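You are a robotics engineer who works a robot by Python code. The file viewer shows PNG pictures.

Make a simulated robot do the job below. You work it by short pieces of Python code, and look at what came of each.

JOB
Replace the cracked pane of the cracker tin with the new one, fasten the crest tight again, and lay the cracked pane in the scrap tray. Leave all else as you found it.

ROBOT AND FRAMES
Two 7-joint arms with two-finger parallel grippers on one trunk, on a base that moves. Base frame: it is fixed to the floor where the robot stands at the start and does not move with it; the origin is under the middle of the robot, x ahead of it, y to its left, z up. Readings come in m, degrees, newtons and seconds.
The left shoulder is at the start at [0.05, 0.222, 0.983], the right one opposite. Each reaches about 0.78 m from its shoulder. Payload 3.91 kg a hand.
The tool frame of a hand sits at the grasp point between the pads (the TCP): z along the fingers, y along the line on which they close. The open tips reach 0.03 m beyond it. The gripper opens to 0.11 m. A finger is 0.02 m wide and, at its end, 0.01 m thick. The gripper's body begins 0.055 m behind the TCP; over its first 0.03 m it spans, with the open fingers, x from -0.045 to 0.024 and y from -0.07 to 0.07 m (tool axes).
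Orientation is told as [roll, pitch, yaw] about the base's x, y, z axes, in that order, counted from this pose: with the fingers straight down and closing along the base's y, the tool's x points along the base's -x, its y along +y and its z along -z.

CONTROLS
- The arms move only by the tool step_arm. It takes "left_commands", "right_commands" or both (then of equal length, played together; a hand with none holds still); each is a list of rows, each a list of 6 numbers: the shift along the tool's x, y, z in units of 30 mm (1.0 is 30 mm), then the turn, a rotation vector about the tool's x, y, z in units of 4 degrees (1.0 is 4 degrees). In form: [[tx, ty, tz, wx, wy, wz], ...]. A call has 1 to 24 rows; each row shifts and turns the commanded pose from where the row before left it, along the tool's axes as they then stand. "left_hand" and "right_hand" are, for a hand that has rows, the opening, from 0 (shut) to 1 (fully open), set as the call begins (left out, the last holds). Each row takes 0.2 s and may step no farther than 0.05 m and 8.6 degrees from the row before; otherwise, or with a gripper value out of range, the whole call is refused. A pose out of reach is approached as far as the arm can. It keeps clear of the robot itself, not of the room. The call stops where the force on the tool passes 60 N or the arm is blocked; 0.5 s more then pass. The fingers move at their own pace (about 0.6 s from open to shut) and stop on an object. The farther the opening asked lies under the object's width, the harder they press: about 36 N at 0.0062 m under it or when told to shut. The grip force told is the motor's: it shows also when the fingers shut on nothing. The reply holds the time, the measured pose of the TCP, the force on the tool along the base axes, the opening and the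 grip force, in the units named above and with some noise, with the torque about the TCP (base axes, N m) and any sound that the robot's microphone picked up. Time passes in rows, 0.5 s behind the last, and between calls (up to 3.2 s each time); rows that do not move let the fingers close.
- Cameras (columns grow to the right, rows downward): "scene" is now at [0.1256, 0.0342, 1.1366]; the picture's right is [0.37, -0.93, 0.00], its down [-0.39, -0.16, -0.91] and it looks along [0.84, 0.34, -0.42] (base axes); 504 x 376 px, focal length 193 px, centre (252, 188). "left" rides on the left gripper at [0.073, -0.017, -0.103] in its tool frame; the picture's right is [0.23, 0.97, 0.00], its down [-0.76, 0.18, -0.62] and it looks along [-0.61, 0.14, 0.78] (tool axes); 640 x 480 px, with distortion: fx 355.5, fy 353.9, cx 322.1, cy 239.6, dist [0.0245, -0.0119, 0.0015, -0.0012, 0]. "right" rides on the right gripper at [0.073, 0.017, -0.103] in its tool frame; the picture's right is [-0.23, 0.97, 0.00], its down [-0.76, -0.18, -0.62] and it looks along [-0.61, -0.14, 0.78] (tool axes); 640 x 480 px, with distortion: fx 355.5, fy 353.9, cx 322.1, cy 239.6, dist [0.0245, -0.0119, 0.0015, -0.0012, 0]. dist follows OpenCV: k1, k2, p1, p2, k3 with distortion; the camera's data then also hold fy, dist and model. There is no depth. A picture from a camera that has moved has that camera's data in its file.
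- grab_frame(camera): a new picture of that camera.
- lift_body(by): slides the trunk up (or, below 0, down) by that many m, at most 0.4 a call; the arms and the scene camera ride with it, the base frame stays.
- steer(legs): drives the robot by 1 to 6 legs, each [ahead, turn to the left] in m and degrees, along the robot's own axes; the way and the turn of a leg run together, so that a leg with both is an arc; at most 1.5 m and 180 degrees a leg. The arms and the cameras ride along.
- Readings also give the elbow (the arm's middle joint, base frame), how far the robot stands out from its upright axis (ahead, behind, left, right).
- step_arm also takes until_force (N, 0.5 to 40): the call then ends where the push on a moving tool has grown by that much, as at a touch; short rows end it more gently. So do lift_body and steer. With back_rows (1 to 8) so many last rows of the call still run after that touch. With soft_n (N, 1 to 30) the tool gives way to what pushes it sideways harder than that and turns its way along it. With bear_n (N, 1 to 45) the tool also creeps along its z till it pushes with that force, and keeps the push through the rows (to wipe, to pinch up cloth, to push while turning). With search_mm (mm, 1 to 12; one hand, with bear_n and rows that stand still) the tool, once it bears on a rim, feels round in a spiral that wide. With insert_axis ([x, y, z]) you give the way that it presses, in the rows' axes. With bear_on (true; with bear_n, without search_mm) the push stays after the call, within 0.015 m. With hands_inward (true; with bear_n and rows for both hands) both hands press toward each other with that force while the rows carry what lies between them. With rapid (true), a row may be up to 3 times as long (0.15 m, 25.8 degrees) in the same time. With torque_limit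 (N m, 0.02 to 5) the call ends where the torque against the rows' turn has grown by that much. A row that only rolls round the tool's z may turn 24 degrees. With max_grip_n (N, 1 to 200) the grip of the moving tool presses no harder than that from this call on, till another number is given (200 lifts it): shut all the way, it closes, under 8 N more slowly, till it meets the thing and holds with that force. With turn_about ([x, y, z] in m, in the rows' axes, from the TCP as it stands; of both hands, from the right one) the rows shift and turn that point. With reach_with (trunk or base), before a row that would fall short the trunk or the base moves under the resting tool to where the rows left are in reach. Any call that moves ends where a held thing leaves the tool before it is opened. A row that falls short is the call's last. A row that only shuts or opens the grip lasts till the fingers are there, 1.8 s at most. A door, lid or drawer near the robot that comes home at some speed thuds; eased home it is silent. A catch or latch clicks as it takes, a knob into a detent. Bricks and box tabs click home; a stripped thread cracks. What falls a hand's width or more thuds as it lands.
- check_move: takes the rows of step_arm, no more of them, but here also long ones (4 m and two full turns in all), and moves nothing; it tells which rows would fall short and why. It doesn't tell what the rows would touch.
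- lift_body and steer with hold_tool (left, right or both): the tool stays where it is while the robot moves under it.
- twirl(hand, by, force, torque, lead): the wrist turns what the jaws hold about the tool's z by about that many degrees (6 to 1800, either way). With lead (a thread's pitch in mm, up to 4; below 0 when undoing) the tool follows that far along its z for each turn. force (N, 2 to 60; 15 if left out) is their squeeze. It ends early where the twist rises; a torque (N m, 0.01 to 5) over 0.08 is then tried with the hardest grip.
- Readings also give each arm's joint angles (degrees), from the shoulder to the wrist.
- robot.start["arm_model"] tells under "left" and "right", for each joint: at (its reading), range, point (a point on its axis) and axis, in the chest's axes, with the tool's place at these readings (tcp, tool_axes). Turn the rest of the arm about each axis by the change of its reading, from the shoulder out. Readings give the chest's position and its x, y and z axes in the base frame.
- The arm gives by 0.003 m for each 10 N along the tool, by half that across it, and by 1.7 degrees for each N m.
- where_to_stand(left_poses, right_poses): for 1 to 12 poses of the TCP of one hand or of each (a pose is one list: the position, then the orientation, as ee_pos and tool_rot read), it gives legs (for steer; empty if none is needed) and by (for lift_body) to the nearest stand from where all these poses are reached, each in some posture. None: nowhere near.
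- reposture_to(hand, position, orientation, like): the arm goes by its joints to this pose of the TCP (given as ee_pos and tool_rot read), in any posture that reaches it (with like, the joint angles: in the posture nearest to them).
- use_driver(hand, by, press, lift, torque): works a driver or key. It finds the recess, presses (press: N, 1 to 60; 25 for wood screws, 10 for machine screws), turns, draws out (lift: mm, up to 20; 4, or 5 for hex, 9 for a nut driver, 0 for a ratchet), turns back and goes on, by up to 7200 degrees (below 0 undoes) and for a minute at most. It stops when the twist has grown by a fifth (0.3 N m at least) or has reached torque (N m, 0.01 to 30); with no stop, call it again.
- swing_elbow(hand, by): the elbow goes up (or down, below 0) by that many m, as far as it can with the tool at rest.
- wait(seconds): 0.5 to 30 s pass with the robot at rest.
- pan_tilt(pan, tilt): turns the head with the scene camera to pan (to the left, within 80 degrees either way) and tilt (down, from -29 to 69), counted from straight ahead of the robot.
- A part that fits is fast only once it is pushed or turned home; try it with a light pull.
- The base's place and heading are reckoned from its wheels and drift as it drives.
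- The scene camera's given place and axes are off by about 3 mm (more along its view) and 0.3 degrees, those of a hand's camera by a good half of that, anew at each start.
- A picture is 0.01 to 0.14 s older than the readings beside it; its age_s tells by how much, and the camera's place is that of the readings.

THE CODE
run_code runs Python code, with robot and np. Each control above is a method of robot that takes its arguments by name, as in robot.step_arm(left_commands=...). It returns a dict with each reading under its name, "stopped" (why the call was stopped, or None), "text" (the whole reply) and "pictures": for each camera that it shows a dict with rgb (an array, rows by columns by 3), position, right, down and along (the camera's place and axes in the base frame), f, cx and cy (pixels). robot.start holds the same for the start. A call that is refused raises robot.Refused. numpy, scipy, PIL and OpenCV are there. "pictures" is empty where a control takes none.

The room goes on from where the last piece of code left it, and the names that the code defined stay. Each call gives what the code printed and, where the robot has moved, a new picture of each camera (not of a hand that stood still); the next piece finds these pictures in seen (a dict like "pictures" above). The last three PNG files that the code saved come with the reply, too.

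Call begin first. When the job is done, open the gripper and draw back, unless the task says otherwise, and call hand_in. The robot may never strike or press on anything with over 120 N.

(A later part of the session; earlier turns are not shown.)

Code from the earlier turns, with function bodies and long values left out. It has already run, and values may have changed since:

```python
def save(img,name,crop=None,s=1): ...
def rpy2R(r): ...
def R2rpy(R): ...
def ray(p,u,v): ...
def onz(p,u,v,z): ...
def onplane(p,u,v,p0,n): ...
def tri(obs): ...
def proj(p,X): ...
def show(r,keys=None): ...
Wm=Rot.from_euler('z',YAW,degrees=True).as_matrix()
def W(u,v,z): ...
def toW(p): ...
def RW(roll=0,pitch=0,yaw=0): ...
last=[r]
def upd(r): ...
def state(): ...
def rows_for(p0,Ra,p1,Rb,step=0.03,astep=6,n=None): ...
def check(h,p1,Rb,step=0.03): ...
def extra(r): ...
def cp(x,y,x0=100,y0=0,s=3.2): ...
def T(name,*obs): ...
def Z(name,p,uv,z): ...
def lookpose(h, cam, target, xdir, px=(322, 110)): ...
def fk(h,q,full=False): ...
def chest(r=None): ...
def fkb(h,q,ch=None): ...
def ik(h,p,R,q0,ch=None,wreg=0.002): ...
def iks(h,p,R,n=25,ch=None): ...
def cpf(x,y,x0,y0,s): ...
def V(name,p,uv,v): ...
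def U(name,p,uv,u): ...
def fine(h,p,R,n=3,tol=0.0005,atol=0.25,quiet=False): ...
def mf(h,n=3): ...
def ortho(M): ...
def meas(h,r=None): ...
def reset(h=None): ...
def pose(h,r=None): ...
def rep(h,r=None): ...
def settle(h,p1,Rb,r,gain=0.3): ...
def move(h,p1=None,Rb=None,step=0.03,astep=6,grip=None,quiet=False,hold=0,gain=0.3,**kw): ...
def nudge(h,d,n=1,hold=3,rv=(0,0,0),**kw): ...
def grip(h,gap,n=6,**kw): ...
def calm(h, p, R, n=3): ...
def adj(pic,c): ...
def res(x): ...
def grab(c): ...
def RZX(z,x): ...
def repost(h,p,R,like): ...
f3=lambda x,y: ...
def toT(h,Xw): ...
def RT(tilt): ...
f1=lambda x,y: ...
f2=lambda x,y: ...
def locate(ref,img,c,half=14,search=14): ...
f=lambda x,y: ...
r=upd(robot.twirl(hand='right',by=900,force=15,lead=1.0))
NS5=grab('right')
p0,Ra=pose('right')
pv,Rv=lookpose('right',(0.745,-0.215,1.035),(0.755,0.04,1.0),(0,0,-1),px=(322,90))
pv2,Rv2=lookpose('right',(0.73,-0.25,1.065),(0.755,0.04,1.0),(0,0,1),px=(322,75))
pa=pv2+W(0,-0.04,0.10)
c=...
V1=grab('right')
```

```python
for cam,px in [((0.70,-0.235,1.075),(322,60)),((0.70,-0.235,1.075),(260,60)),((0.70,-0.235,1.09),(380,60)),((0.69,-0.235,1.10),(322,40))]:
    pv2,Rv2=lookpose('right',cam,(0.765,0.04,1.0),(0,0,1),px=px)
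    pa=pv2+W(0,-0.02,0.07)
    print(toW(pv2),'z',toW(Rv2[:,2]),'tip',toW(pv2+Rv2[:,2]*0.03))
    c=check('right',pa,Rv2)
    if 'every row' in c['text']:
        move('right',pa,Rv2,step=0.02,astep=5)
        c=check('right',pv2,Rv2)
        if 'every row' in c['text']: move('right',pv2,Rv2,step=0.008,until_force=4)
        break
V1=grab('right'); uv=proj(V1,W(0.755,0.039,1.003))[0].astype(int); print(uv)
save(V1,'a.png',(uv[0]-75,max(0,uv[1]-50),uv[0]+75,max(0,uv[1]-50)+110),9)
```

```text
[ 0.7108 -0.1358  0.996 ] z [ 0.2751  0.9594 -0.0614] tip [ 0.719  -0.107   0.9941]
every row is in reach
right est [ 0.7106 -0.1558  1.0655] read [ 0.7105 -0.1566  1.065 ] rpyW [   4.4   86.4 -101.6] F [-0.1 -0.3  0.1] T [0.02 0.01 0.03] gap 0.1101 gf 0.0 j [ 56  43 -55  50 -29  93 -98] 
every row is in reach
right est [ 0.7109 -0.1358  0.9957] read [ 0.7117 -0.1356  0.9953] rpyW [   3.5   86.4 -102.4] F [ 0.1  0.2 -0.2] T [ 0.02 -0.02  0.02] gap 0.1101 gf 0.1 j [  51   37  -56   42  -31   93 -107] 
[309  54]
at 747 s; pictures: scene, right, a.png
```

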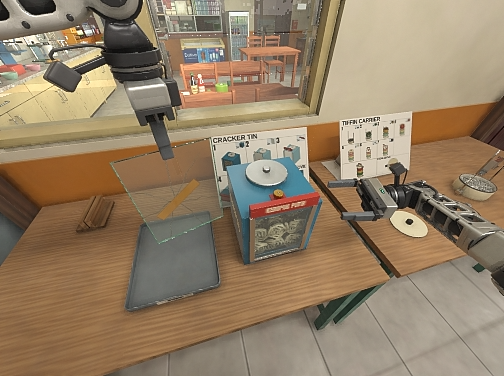

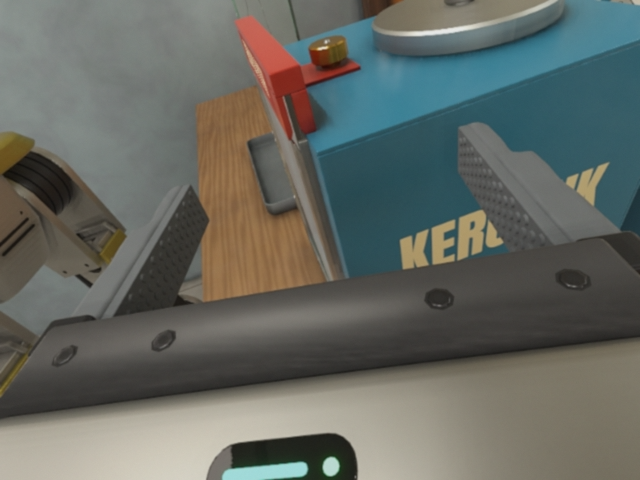

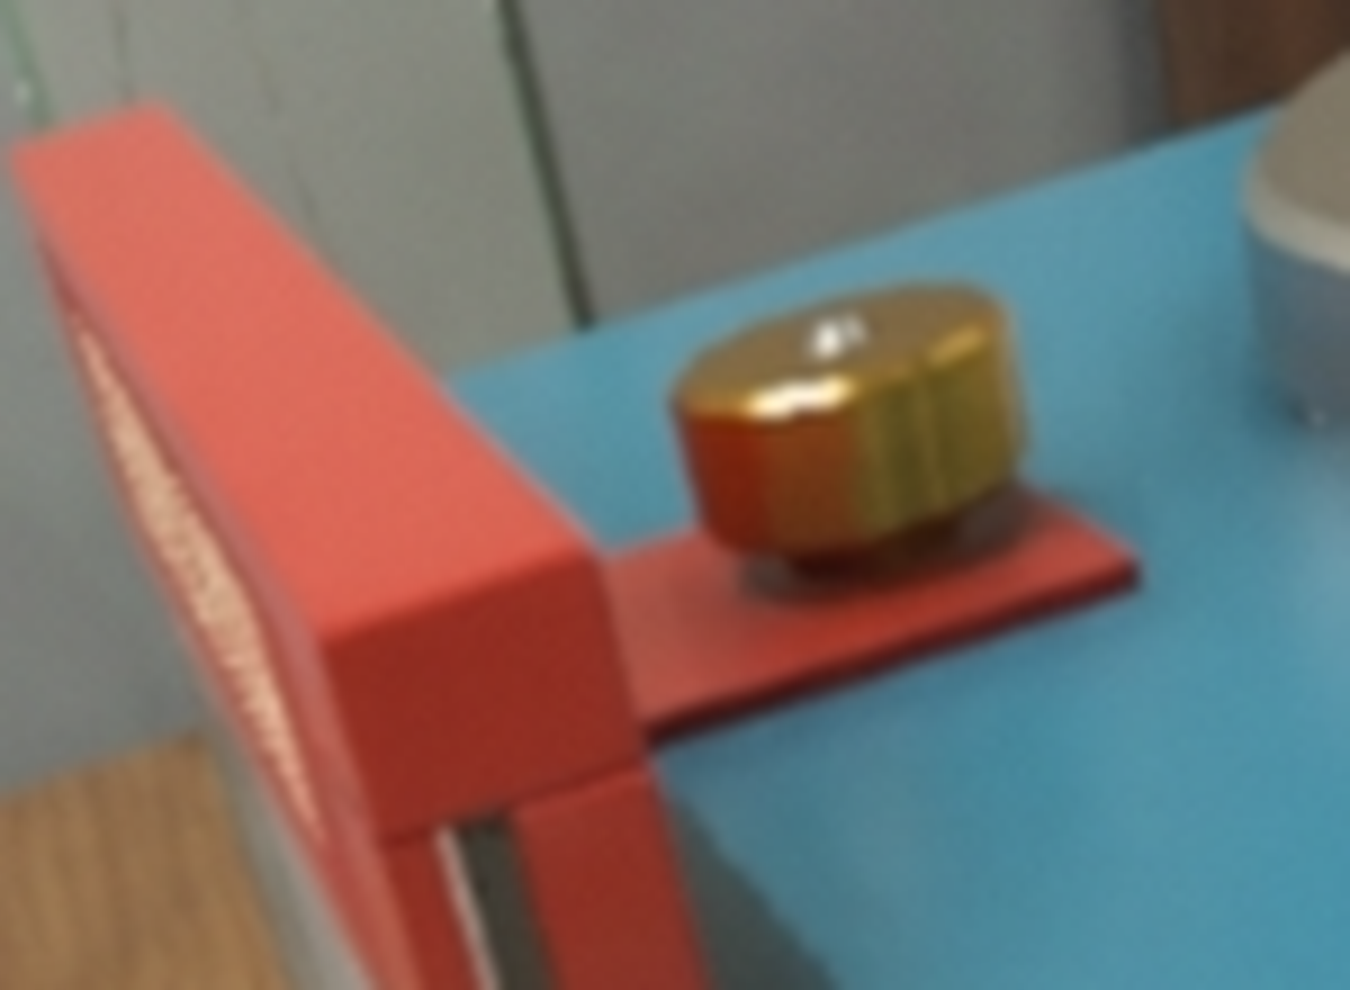

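```python
p0,Ra=pose('right')
move('right',p0+W(-0.02,-0.06,0.10),Ra,step=0.015)
move('right',W(0.56,-0.22,1.16),RW(0,0,-110),step=0.02,astep=5)
move('left',W(0.76,0.30,1.19),RW(0,0,-110),step=0.012,astep=3)
r=upd(robot.steer(legs=[[0,20]])); show(r,['robot','stands','chest pos','trunk']); reset(); rep('left'); rep('right')
robot.pan_tilt(pan=8,tilt=48); state()
SC=grab('scene'); save(SC,'a.png',(150,130,350,300),6)
TL1=grab('left')
```

```text
right est [ 0.691 -0.196  1.096] read [ 0.6914 -0.1967  1.0965] rpyW [   4.5   86.4 -101.3] F [-1.   0.4  0.7] T [ 0.01 -0.    0.01] gap 0.1101 gf 0.0 j [ 59  46 -52  46 -29 100 -96] 
right est [ 0.5602 -0.2199  1.16  ] read [ 0.5604 -0.2198  1.1596] rpyW [  -0.   -0. -110.] F [-0.8 -0.7  0.6] T [0.01 0.01 0.02] gap 0.1101 gf 0.0 j [ 86  69 -64 106 -85 112 -53] 
left est [0.7593 0.3004 1.1904] read [0.7579 0.3007 1.191 ] rpyW [  -0.     0.  -109.9] F [-0.3  0.3 -2.4] T [ 0.02 -0.01 -0.03] gap 0.0026 gf 36.3 j [ 114   50  -94  108  110 -100  -31] 
stopped: None
  trunk travel left (down, up) [-0.485, -0.002]
  robot x, y, heading [0.2521, 0.3032, 12.0]
  stands out [0.468, 0.293, 0.501, 0.562]
  chest position [0.2508, 0.3045, 1.2424]
left est [0.7112 0.4513 1.1911] read [0.7112 0.4505 1.1907] rpyW [ -0.1  -0.  -89.7] F [ 0.3  0.3 -3.9] T [ 0.04  0.02 -0.01] gap 0.0026 gf 36.3 j [115  50 -95 108 110 -99 -31] 
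right est [ 0.7053 -0.1058  1.1598] read [ 0.7048 -0.1055  1.159 ] rpyW [ -0.2   0.2 -90. ] F [0.1 0.5 0.7] T [ 0.01  0.02 -0.02] gap 0.1101 gf 0.1 j [ 86  69 -64 106 -85 112 -53]
at 759 s; pictures: scene, right, left, a.png
```

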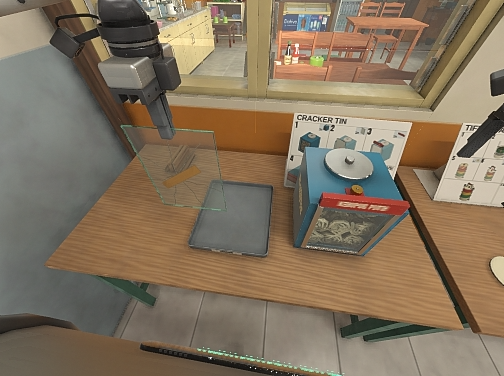

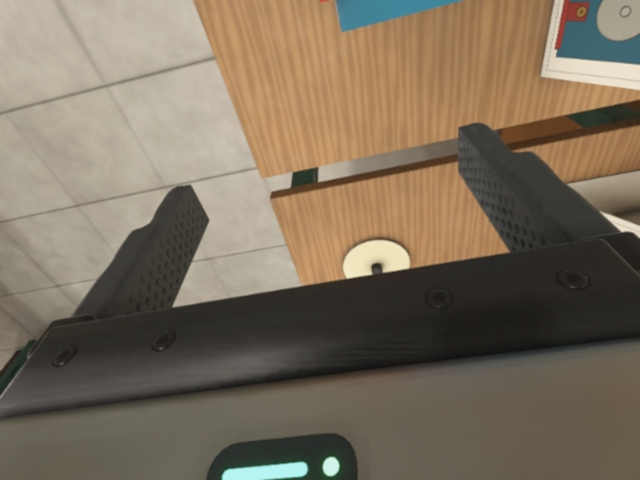

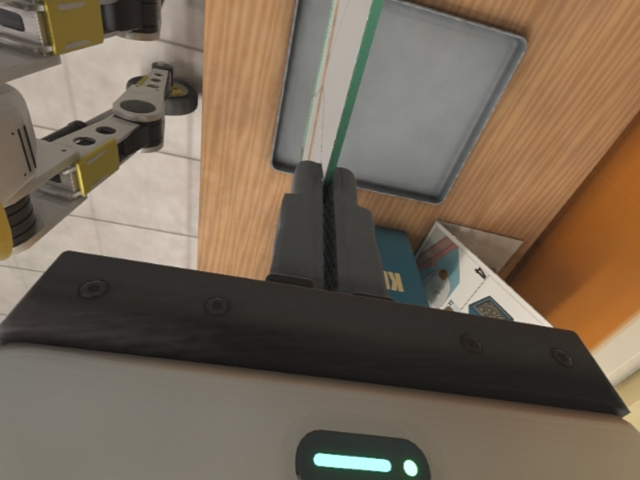

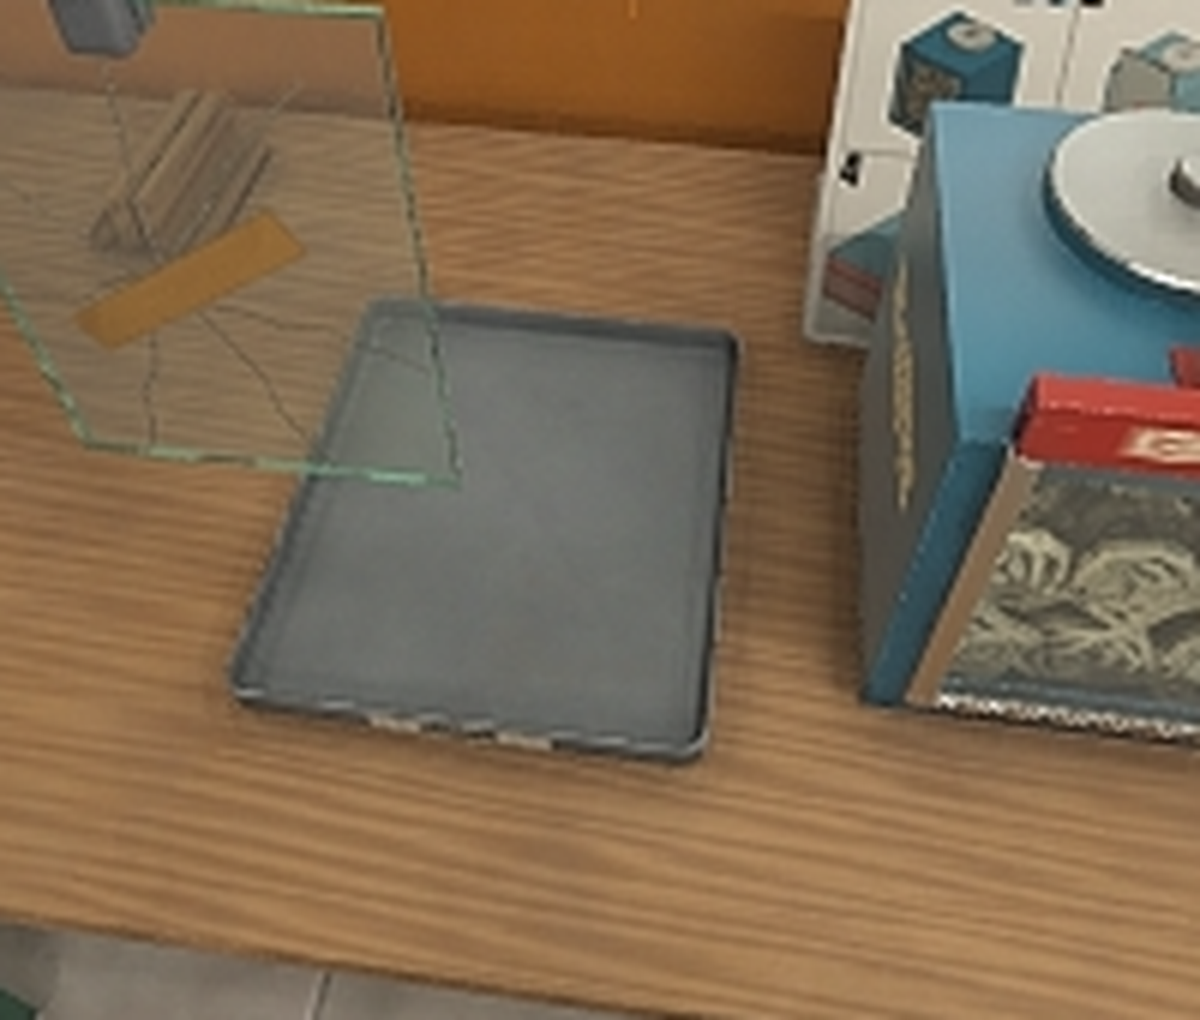

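```python
save(TL1,'b.png',(250,0,550,230),4)
po,Ro=lookpose('right',(0.585,0.02,0.93),(0.78,0.38,0.77),(0,0,1),px=(322,130))
print(toW(po),'z',toW(Ro[:,2]),'tip',toW(po+Ro[:,2]*0.03), 'finger sides',toW(po+Ro[:,2]*0.03+Ro[:,1]*0.02),toW(po+Ro[:,2]*0.03-Ro[:,1]*0.02),'body',toW(po-Ro[:,2]*0.055+Ro[:,1]*0.07),toW(po-Ro[:,2]*0.055-Ro[:,1]*0.07))
o=iks('right',po,Ro,n=10)
c=check('right',W(0.60,-0.02,1.10),RW(0,0,-110))
```

```text
[0.6272 0.1147 0.8561] z [ 0.5525  0.8335 -0.0101] tip [0.6438 0.1397 0.8558] finger sides [0.6605 0.1287 0.8559] [0.6271 0.1508 0.8558] body [0.6552 0.0302 0.8568] [0.5385 0.1075 0.8566]
44 [ -22.   30.  -16.   96.  -42.   44. -126.] elbow [ 0.28 -0.12  0.99]
42 [ -24.   21.   -7.   96.  -55.   50. -117.] elbow [ 0.26 -0.08  0.98]
39 [ -24.   16.   -3.   96.  -62.   55. -114.] elbow [ 0.26 -0.06  0.97]
34 [  40.   54. -113.   96. -120.  -53.  -16.] elbow [ 0.47 -0.21  1.09]
31 [ -24.    8.    5.   96.  -71.   62. -110.] elbow [ 0.26 -0.02  0.97]
28 [  44.   53. -119.   96. -117.  -56.  -18.] elbow [ 0.49 -0.2   1.1 ]
13 [  -7.   48.  -47.   96.    5.   36. -159.] elbow [ 0.35 -0.19  1.03]
9 [  -5.   50.  -51.   96.   10.   36. -163.] elbow [ 0.35 -0.19  1.04]
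every row is in reach
at 759 s; pictures: scene, b.png
```

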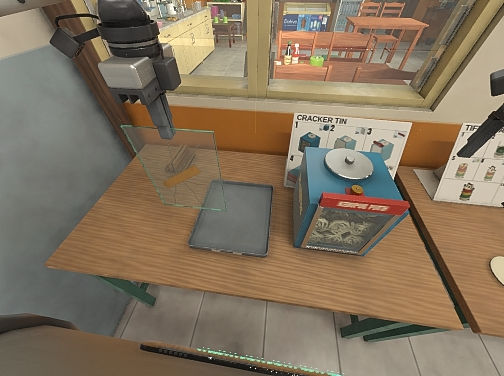

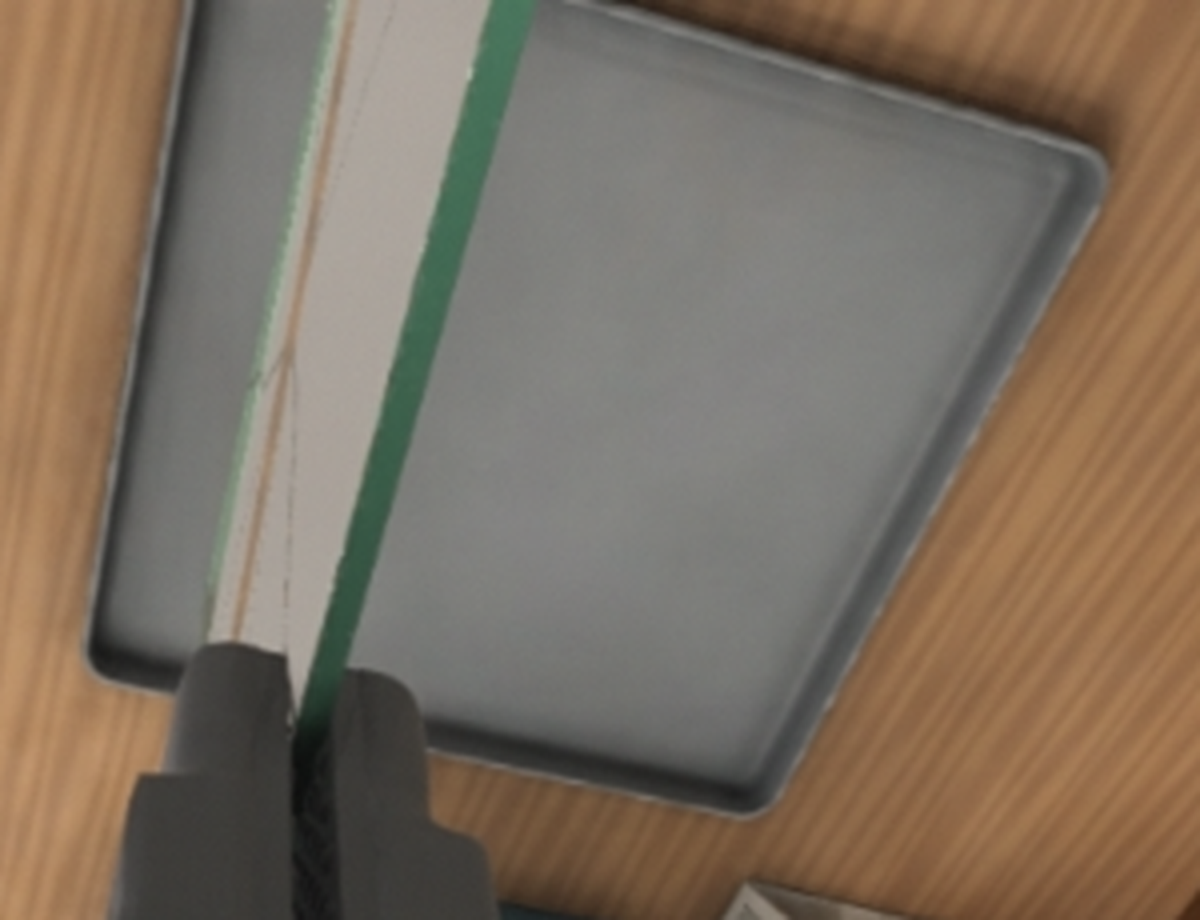

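```python
move('right',W(0.60,-0.04,1.10),RW(0,0,-110),step=0.02)
po,Ro=lookpose('right',(0.585,0.04,1.0),(0.78,0.38,0.77),(0,0,1),px=(322,120))
print(toW(po),'z',toW(Ro[:,2]),'tips',toW(po+Ro[:,2]*0.03+Ro[:,1]*0.07),toW(po+Ro[:,2]*0.03-Ro[:,1]*0.07),'body',toW(po-Ro[:,2]*0.055+Ro[:,1]*0.07),toW(po-Ro[:,2]*0.055-Ro[:,1]*0.07))
po2=po+W(-0.02,0,0.0)
c=check('right',po2+[0,0,0.12],Ro)
if 'every row' in c['text']:
    move('right',po2+[0,0,0.12],Ro,step=0.02,astep=5)
    c=check('right',po2,Ro)
    if 'every row' in c['text']: move('right',po2,Ro,step=0.01,until_force=4)
print('elbow',toW(last[0]['right_elbow']))
TR1=grab('right'); save(TR1,'a.png',(140,0,500,260),3.8)
```

```text
right est [ 0.5999 -0.0401  1.1004] read [ 0.5992 -0.0405  1.1015] rpyW [  -0.    -0.1 -110. ] F [-0.   0.3 -0.7] T [-0.02  0.01  0.05] gap 0.1101 gf 0.0 j [ 78  80 -65 136 -82 101 -13] 
[0.6213 0.1208 0.9086] z [ 0.5579  0.8075 -0.1912] tips [0.6958 0.1054 0.904 ] [0.5804 0.1846 0.9017] body [0.6484 0.0368 0.9202] [0.5329 0.116  0.918 ]
right hand would fall short: row 5, 6, 7, 8, 9, 10, 11 (row 5: joint 4 at its end (1 is at the shoulder); short by 0.007 m and 3.0 degrees; another posture of the arm reaches the last pose; with reach_with the robot looks for a place from which the rows are in reach)
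elbow [ 0.4308 -0.2677  1.2364]
at 762 s; pictures: scene, right, a.png
```

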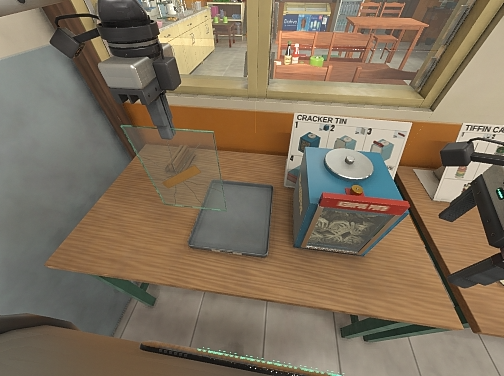

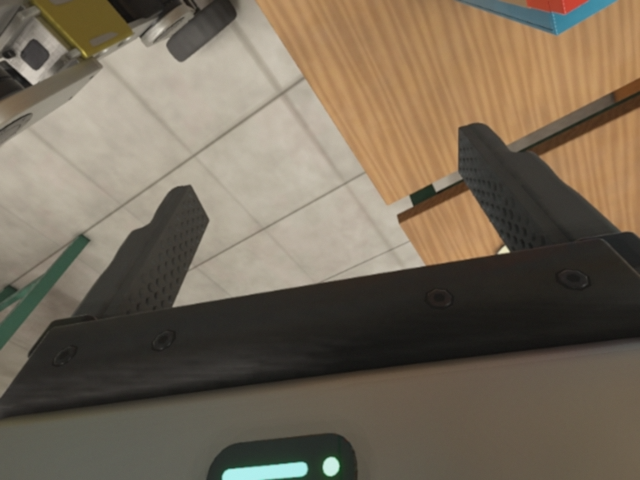

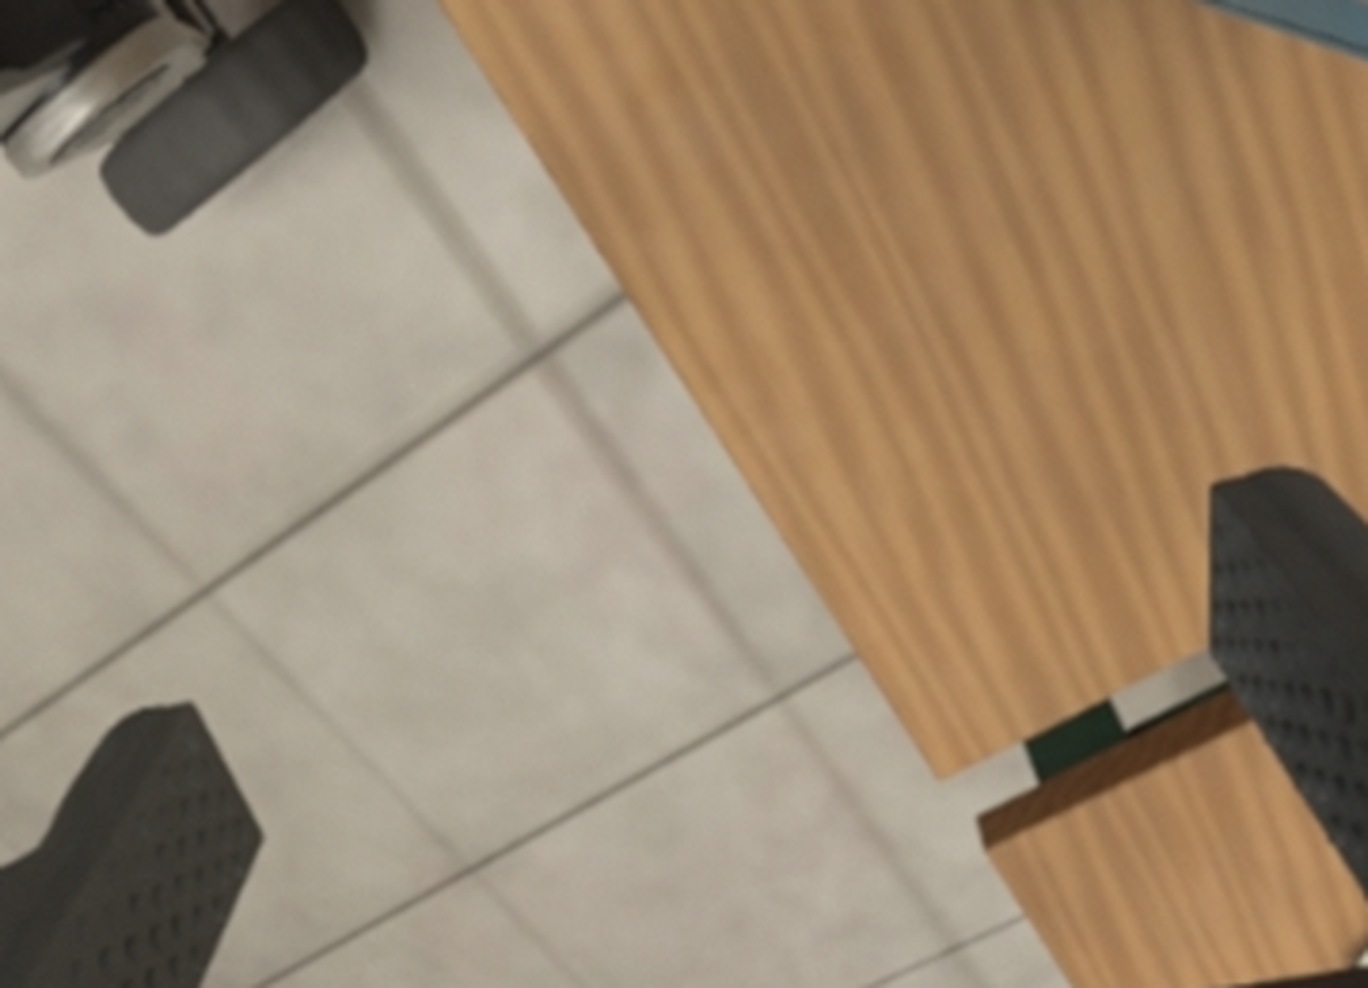

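```python
c=check('right',W(0.60,0.12,0.92),RW(0,0,-115))
if 'every row' in c['text']:
    move('right',W(0.60,0.12,0.92),RW(0,0,-115),step=0.02)
    c=check('right',po2,Ro)
    if 'every row' in c['text']: move('right',po2,Ro,step=0.01,astep=4,until_force=5)
print('elbow',toW(last[0]['right_elbow']))
TR1=grab('right'); save(TR1,'a.png',(140,0,500,260),3.8)
```

```text
every row is in reach
right est [0.6002 0.1202 0.9202] read [0.601  0.1195 0.9204] rpyW [   0.     0.  -114.9] F [-0.3  0.7  0.1] T [ 0.01 -0.02  0.01] gap 0.1101 gf 0.0 j [  58   43  -87  128 -120   90   19] 
every row is in reach
right est [0.601  0.121  0.9089] read [0.6004 0.1215 0.9096] rpyW [   4.9   79.  -119.7] F [-0.6  0.9 -0.6] T [ 0.02 -0.01 -0.03] gap 0.1101 gf 0.0 j [ -14   60  -44  119 -159  -15    6] 
elbow [ 0.3366 -0.2292  1.0852]
at 769 s; pictures: scene, right, a.png
```

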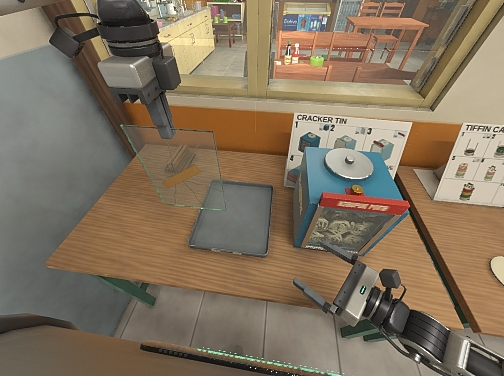

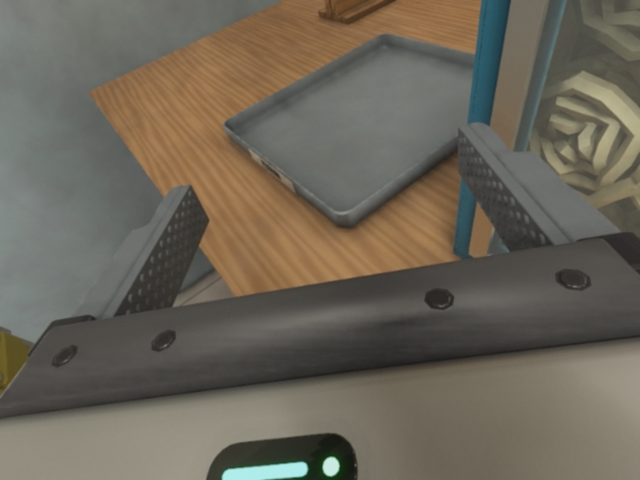

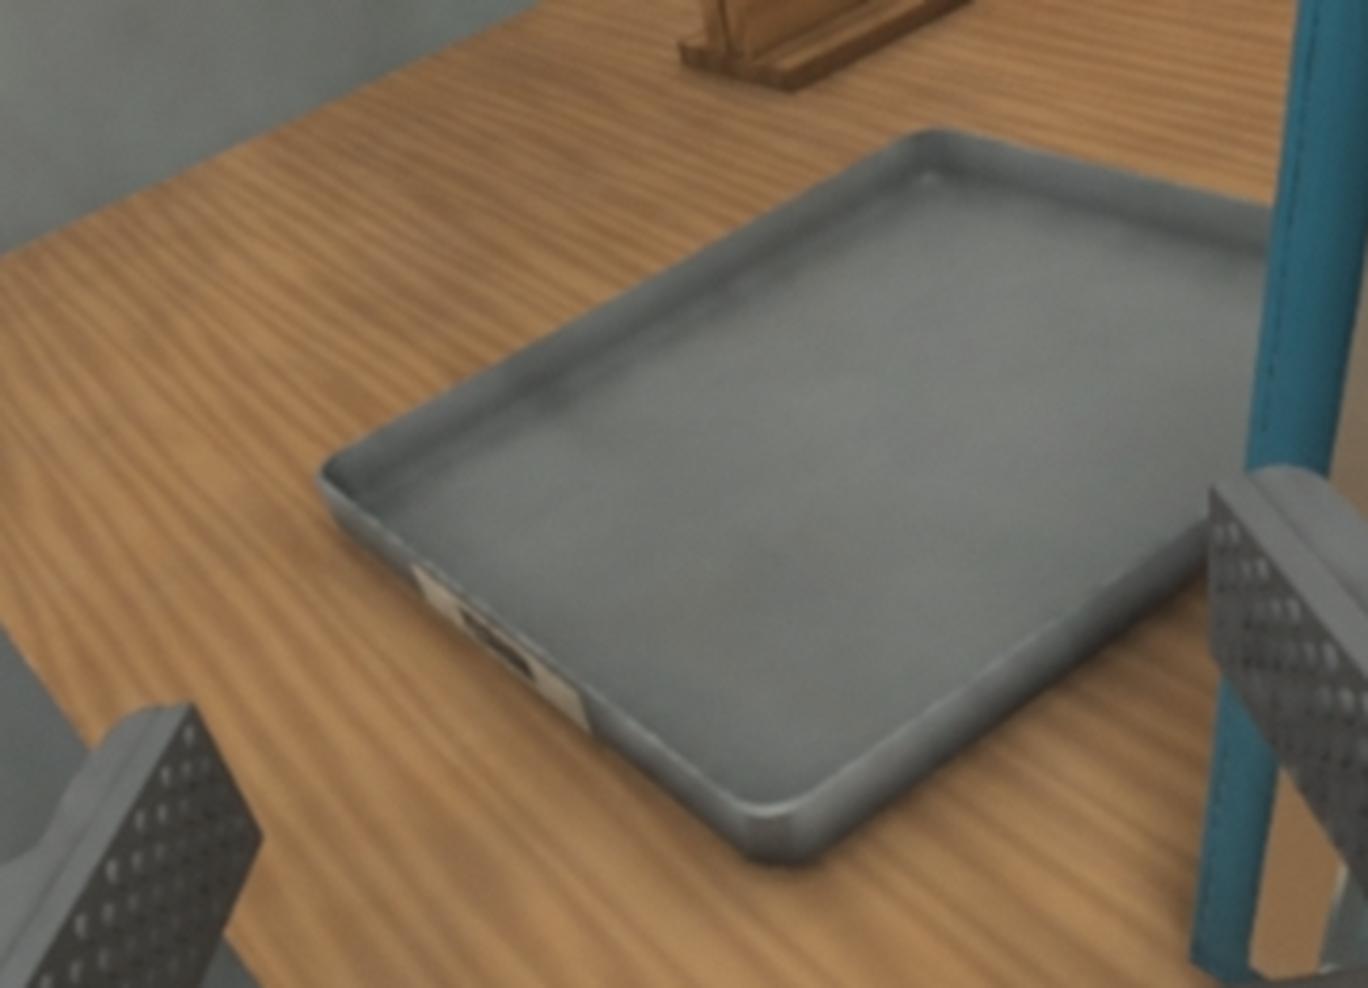

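```python
fr=lambda x,y:cp(x,y,140,0,3.8); fl=lambda x,y:cp(x,y,250,0,4)
T('near right rim',(TR1,fr(768,814)),(TL1,fl(93,675)))
T('far left rim',(TR1,fr(935,129)),(TL1,fl(1103,155)))
Z('near right foot',TR1,fr(775,864),0.7425)
for z in (0.762,0.766):
    print(z)
    for xy in [(185,0),(88,640),(1104,200),(778,800),(590,0),(1080,143),(430,750),(735,815)]: Z(' rim L',TL1,fl(*xy),z)
    for xy in [(325,490),(735,805),(345,453),(910,135)]: Z(' rim R',TR1,fr(*xy),z)
for xy in [(1062,175),(745,775)]: Z('floor corner',TL1,fl(*xy),0.745)
def RL_(th): # hand pointing forward, th degrees below horizontal
    a=np.radians(th); return RZX((np.cos(a),0,-np.sin(a)),(0,1,0))
E=np.array([0.97,0.38,0.746])
q=last[0]['left_joint angles']
for th in (80,60,45,30,20):
    R=RL_(th); p=W(*E)-R[:,2]*0.2525; q,e,ea=ik('left',p,R,q); c_,Rc_=chest()
    print(th,toW(p),q.round(0),round(e,4),'elbow',toW(c_+Rc_@fk('left',q,True)[2][3]).round(2))
R=RL_(55); p=W(0.735,0.38,0.76)-R@np.array([0,-0.055,0.02]); q,e,ea=ik('left',p,R,q); print(toW(p),q.round(0),e)
```

```text
near right rim [0.6788 0.2411 0.7648] [0.001, 0.001]
far left rim [0.9776 0.5025 0.7605] [0.0033, 0.0033]
near right foot [0.6786 0.2453 0.7425]
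0.762
 rim L [0.6729 0.4753 0.762 ]
 rim L [0.6753 0.2543 0.762 ]
 rim L [0.9817 0.4925 0.762 ]
 rim L [0.981  0.2496 0.762 ]
 rim L [0.7948 0.5048 0.762 ]
 rim L [0.9643 0.5055 0.762 ]
 rim L [0.8252 0.2379 0.762 ]
 rim L [0.966  0.2379 0.762 ]
 rim R [0.6734 0.489  0.762 ]
 rim R [0.6755 0.2526 0.762 ]
 rim R [0.6901 0.5053 0.762 ]
 rim R [0.9712 0.5066 0.762 ]
0.766
 rim L [0.6731 0.4756 0.766 ]
 rim L [0.6754 0.2563 0.766 ]
 rim L [0.9795 0.4927 0.766 ]
 rim L [0.9788 0.2516 0.766 ]
 rim L [0.794  0.5049 0.766 ]
 rim L [0.9623 0.5056 0.766 ]
 rim L [0.8242 0.2401 0.766 ]
 rim L [0.964  0.2401 0.766 ]
 rim R [0.6716 0.4814 0.766 ]
 rim R [0.6736 0.249  0.766 ]
 rim R [0.688  0.4975 0.766 ]
 rim R [0.9643 0.4987 0.766 ]
floor corner [0.9725 0.4949 0.745 ]
floor corner [0.97   0.2495 0.745 ]
80 [0.9262 0.38   0.9947] [  90.   15. -104.   52.   93.  -70.  -53.] 0.0 elbow [0.65 0.53 1.24]
60 [0.8437 0.38   0.9647] [  85.   35. -104.   98.   53.  -63.  -14.] 0.0 elbow [0.61 0.62 1.21]
45 [0.7915 0.38   0.9245] [  73.   39. -107.  112.   18.  -69.    7.] 0.0 elbow [0.59 0.64 1.17]
30 [0.7513 0.38   0.8722] [  60.   37. -114.  110.  -15.  -77.   24.] 0.0 elbow [0.57 0.63 1.11]
20 [0.7327 0.38   0.8324] [  52.   32. -119.  100.  -32.  -82.   34.] 0.0 elbow [0.56 0.61 1.07]
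[0.7686 0.38   0.8079] [  64.   32. -113.   97.   18.  -58.   10.] 5.692070453654331e-06
at 769 s; pictures: none, as the robot has not moved
```

```python
def pane_pose(Eu,Ez,th): 
    R=RL_(th); return W(Eu,0.372,Ez)-R[:,2]*0.2525,R
p,R=pane_pose(0.958,0.80,58); c=check('left',p,R,step=0.012)
move('left',p,R,step=0.012,astep=2)
p,R=pane_pose(0.958,0.757,58); move('left',p,R,step=0.004,until_force=2.5,hold=3)
TR2=grab('right'); save(TR2,'a.png',(200,0,520,240),4)
TL2=grab('left')
```

```text
every row is in reach
left est [0.8242 0.3721 1.0142] read [0.8232 0.3718 1.0144] rpyW [ 31.9  -0.  -90. ] F [-0.1 -0.2 -2. ] T [-0.03  0.2   0.  ] gap 0.0026 gf 36.1 j [  95   36 -108  106   56  -66   -8] 
left est [0.8243 0.3718 0.9713] read [0.8235 0.3719 0.9714] rpyW [ 32.   -0.  -89.9] F [-0.   0.2 -3.4] T [ 0.02  0.19 -0.02] gap 0.0026 gf 35.9 j [  89   35 -110  104   50  -63   -5]
at 777 s; pictures: scene, left, a.png
```

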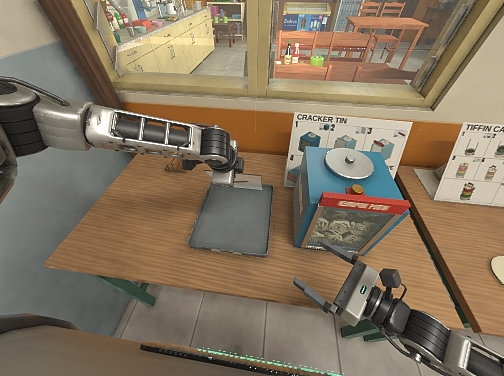

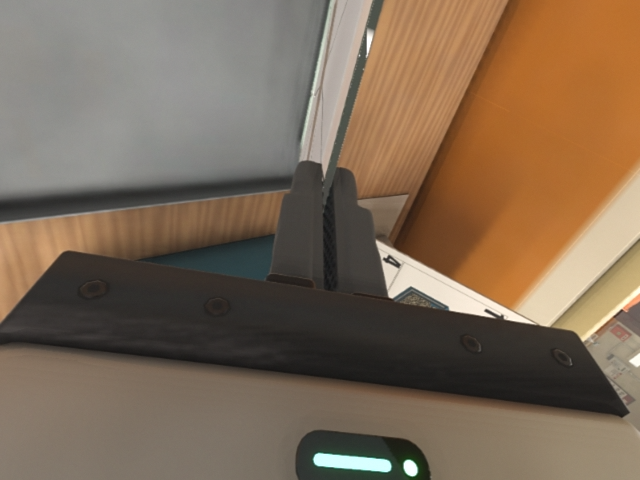

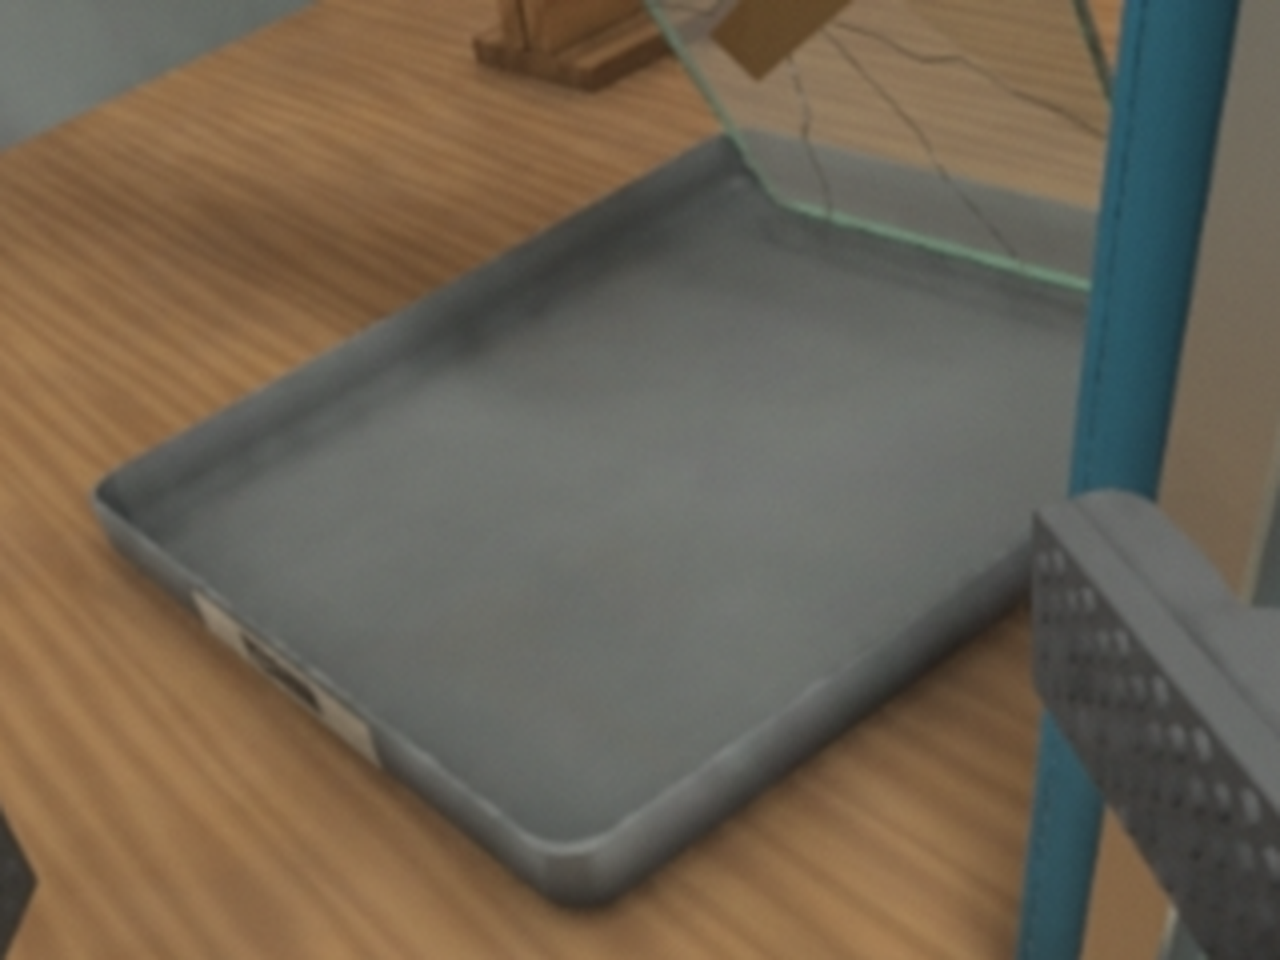

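```python
def mt(h,n=4):
    Ts=[];Fs=[]
    for i in range(n):
        r=upd(robot.step_arm(**{h+'_commands':[[0]*6]*2})); Ts.append(toW(r[h+'_wrist_torque'])); Fs.append(toW(r[h+'_mean force']))
    return np.mean(Fs,0),np.mean(Ts,0)
def edge(): p,R=pose('left'); return toW(p+R[:,2]*0.2525)
for i in range(16):
    F=nudge('left',(0,0,-0.002 if i<3 else -0.001),n=1)
    Tq=toW(last[0]['left_wrist_torque'])
    if F[2]>-2.0 or Tq[1]<0.08: break
print(mt('left'),edge())
```

```text
left est [0.8243 0.3718 0.9693] read [0.8238 0.3724 0.9699] rpyW [ 32.   -0.  -89.9] F [-0.1 -0.  -3.2] T [-0.01  0.22  0.01] gap 0.0026 gf 36.3 j [  89   34 -110  104   50  -63   -5] 
left est [0.8243 0.3718 0.9673] read [0.8241 0.372  0.968 ] rpyW [ 32.   -0.  -89.9] F [-0.2  0.3 -3.3] T [ 0.    0.2  -0.02] gap 0.0026 gf 36.0 j [  89   34 -110  104   50  -63   -5] 
left est [0.8243 0.3718 0.9653] read [0.8237 0.3713 0.9658] rpyW [ 32.   -0.  -89.9] F [ 0.3 -0.2 -2.9] T [0.01 0.21 0.01] gap 0.0026 gf 35.5 j [  89   34 -110  104   50  -63   -5] 
left est [0.8243 0.3718 0.9643] read [0.823  0.3718 0.9646] rpyW [ 32.   -0.  -89.9] F [ 0.1 -0.1 -2.8] T [-0.    0.23  0.  ] gap 0.0026 gf 35.9 j [  88   34 -110  104   49  -63   -5] 
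left est [0.8243 0.3718 0.9633] read [0.825  0.373  0.9632] rpyW [ 32.   -0.  -89.9] F [-0.1 -0.2 -3.1] T [-0.03  0.25  0.01] gap 0.0026 gf 35.7 j [  88   34 -110  104   49  -63   -5] 
left est [0.8243 0.3718 0.9623] read [0.8238 0.3726 0.9628] rpyW [ 32.   -0.  -89.9] F [-0.2 -0.3 -2.5] T [0.05 0.14 0.  ] gap 0.0026 gf 35.5 j [  88   34 -110  104   49  -63   -5] 
left est [0.8243 0.3718 0.9613] read [0.8235 0.3726 0.961 ] rpyW [ 32.   -0.  -89.9] F [ 0.   0.2 -2.3] T [0.02 0.09 0.02] gap 0.0026 gf 35.6 j [  88   34 -110  104   48  -63   -4] 
left est [0.8243 0.3718 0.9603] read [0.8235 0.3727 0.9609] rpyW [ 32.   -0.  -89.9] F [-0.   0.2 -0.8] T [0.07 0.06 0.04] gap 0.0026 gf 35.7 j [  88   34 -110  104   48  -63   -4] 
(array([-0.6383, -0.033 , -0.86  ]), array([0.0357, 0.0716, 0.0325])) [0.9582 0.3719 0.7462]
at 787 s; pictures: scene, left
```

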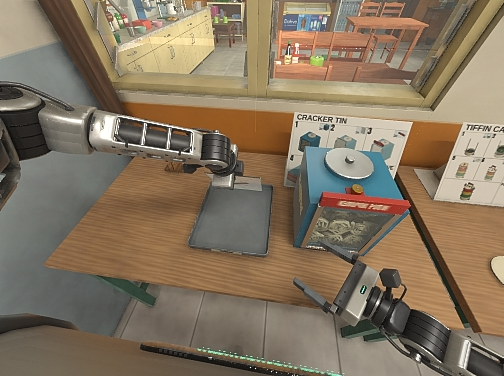

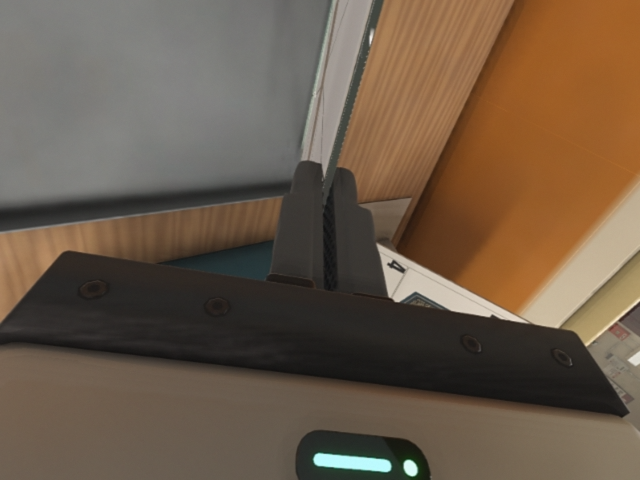

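```python
Eu,Ez=0.9582,0.7464
for th in (54,49,44,39,34,29,25,22,20):
    p,R=pane_pose(Eu,Ez,th)
    ok=move('left',p,R,step=0.004,astep=1,hold=3,gain=0,quiet=True)
    F,Tq=mt('left',2); print(th,round(Ez,4),F.round(2),Tq.round(2),last[0]['left_finger_gap'],last[0]['left_joint angles'],last[0]['stopped'])
    if not ok or abs(Tq[1])>0.45 or np.linalg.norm(F)>6: break
    Ez-=np.clip((Tq[1]-0.05)*0.005,-0.001,0.001)
TR3=grab('right'); save(TR3,'a.png',(160,0,520,240),3.8)
```

```text
54 0.7464 [-0.57 -0.09 -0.66] [ 0.03 -0.    0.02] 0.0026 [86.4, 35.3, -112.7, 108.1, 39.0, -63.7, 2.6] None
49 0.7467 [-0.26  0.42 -0.94] [-0.02  0.02  0.02] 0.0026 [82.6, 36.0, -114.1, 112.1, 27.4, -67.0, 9.9] None
44 0.7468 [-0.52  0.15 -0.47] [-0.02 -0.06 -0.04] 0.0026 [78.3, 36.1, -115.8, 114.5, 16.4, -70.5, 15.8] None
39 0.7473 [ 0.43  0.5  -1.19] [-0.02  0.02  0.09] 0.0026 [73.6, 35.7, -117.9, 115.4, 5.3, -74.4, 20.9] None
34 0.7475 [-0.36  0.11 -1.2 ] [-0.04 -0.05  0.04] 0.0026 [69.1, 34.2, -120.8, 114.0, -5.0, -78.1, 26.1] None
29 0.748 [-0.06 -0.01 -1.52] [-0.05  0.05  0.02] 0.0026 [64.2, 32.5, -122.8, 111.1, -14.2, -81.7, 30.1] None
25 0.748 [-0.23  0.2  -1.79] [-0.07  0.11 -0.  ] 0.0026 [60.3, 30.9, -124.3, 107.7, -20.8, -84.4, 33.2] None
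22 0.7477 [ 0.13 -0.   -2.17] [-0.06  0.05 -0.05] 0.0026 [58.1, 29.2, -126.4, 104.3, -25.2, -86.4, 36.5] None
20 0.7477 [-0.22  0.06 -1.57] [-0.09  0.06 -0.  ] 0.0026 [54.1, 29.6, -123.8, 101.9, -29.5, -86.2, 35.6] None
at 812 s; pictures: scene, left, a.png
```

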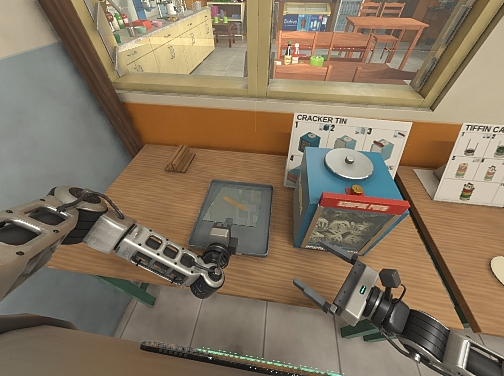

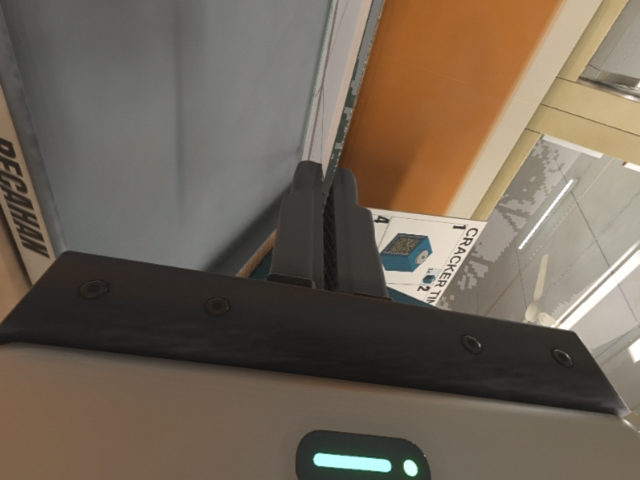

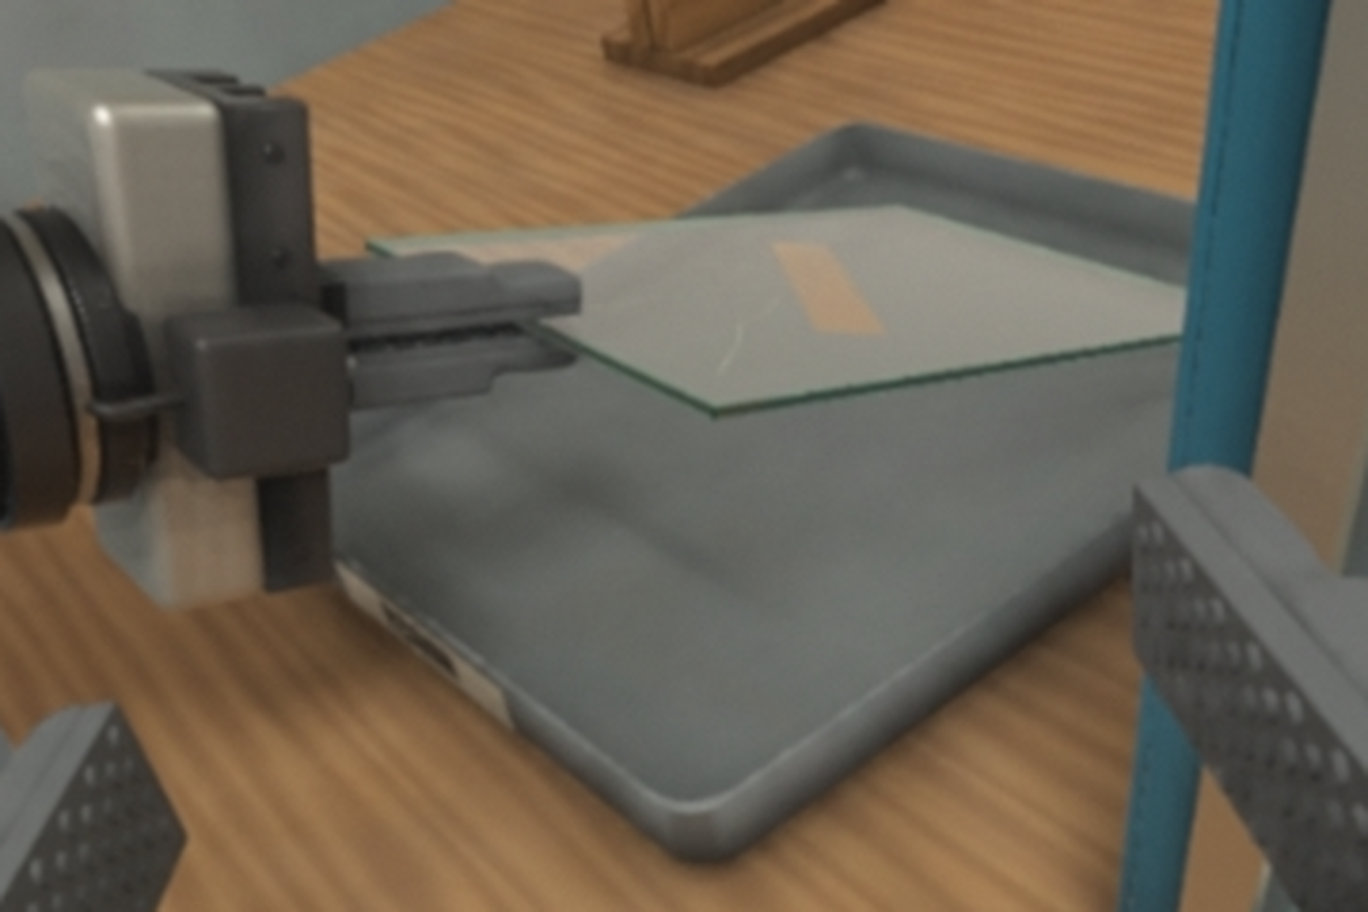

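```python
for g in (0.007,0.012,0.018,0.025,0.032,0.04,0.048,0.056):
    r=upd(robot.step_arm(left_commands=[[0]*6]*2,left_hand=g/0.11)); print(g,r['left_finger_gap'],toW(r['left_mean force']).round(2),r['stopped'],[l for l in extra(r)[1] if 'mean' not in l and 'joints' not in l])
TR4=grab('right'); save(TR4,'a.png',(160,0,520,240),3.8)
TL4=grab('left'); save(TL4,'b.png',(160,60,400,300),4)
```

```text
0.007 0.0073 [-0.62  0.21 -1.42] None []
0.012 0.0125 [-0.5   0.   -1.33] None []
0.018 0.0186 [-0.29 -0.26 -1.35] None []
0.025 0.025 [-0.05 -0.42 -1.83] None []
0.032 0.0322 [-0.05  0.39 -1.62] None []
0.04 0.0398 [-0.32 -0.06 -1.86] None []
0.048 0.0483 [-0.15 -0.11 -1.55] None []
0.056 0.0555 [ 0.01 -0.13 -1.64] None []
at 818 s; pictures: scene, left, a.png, b.png
```

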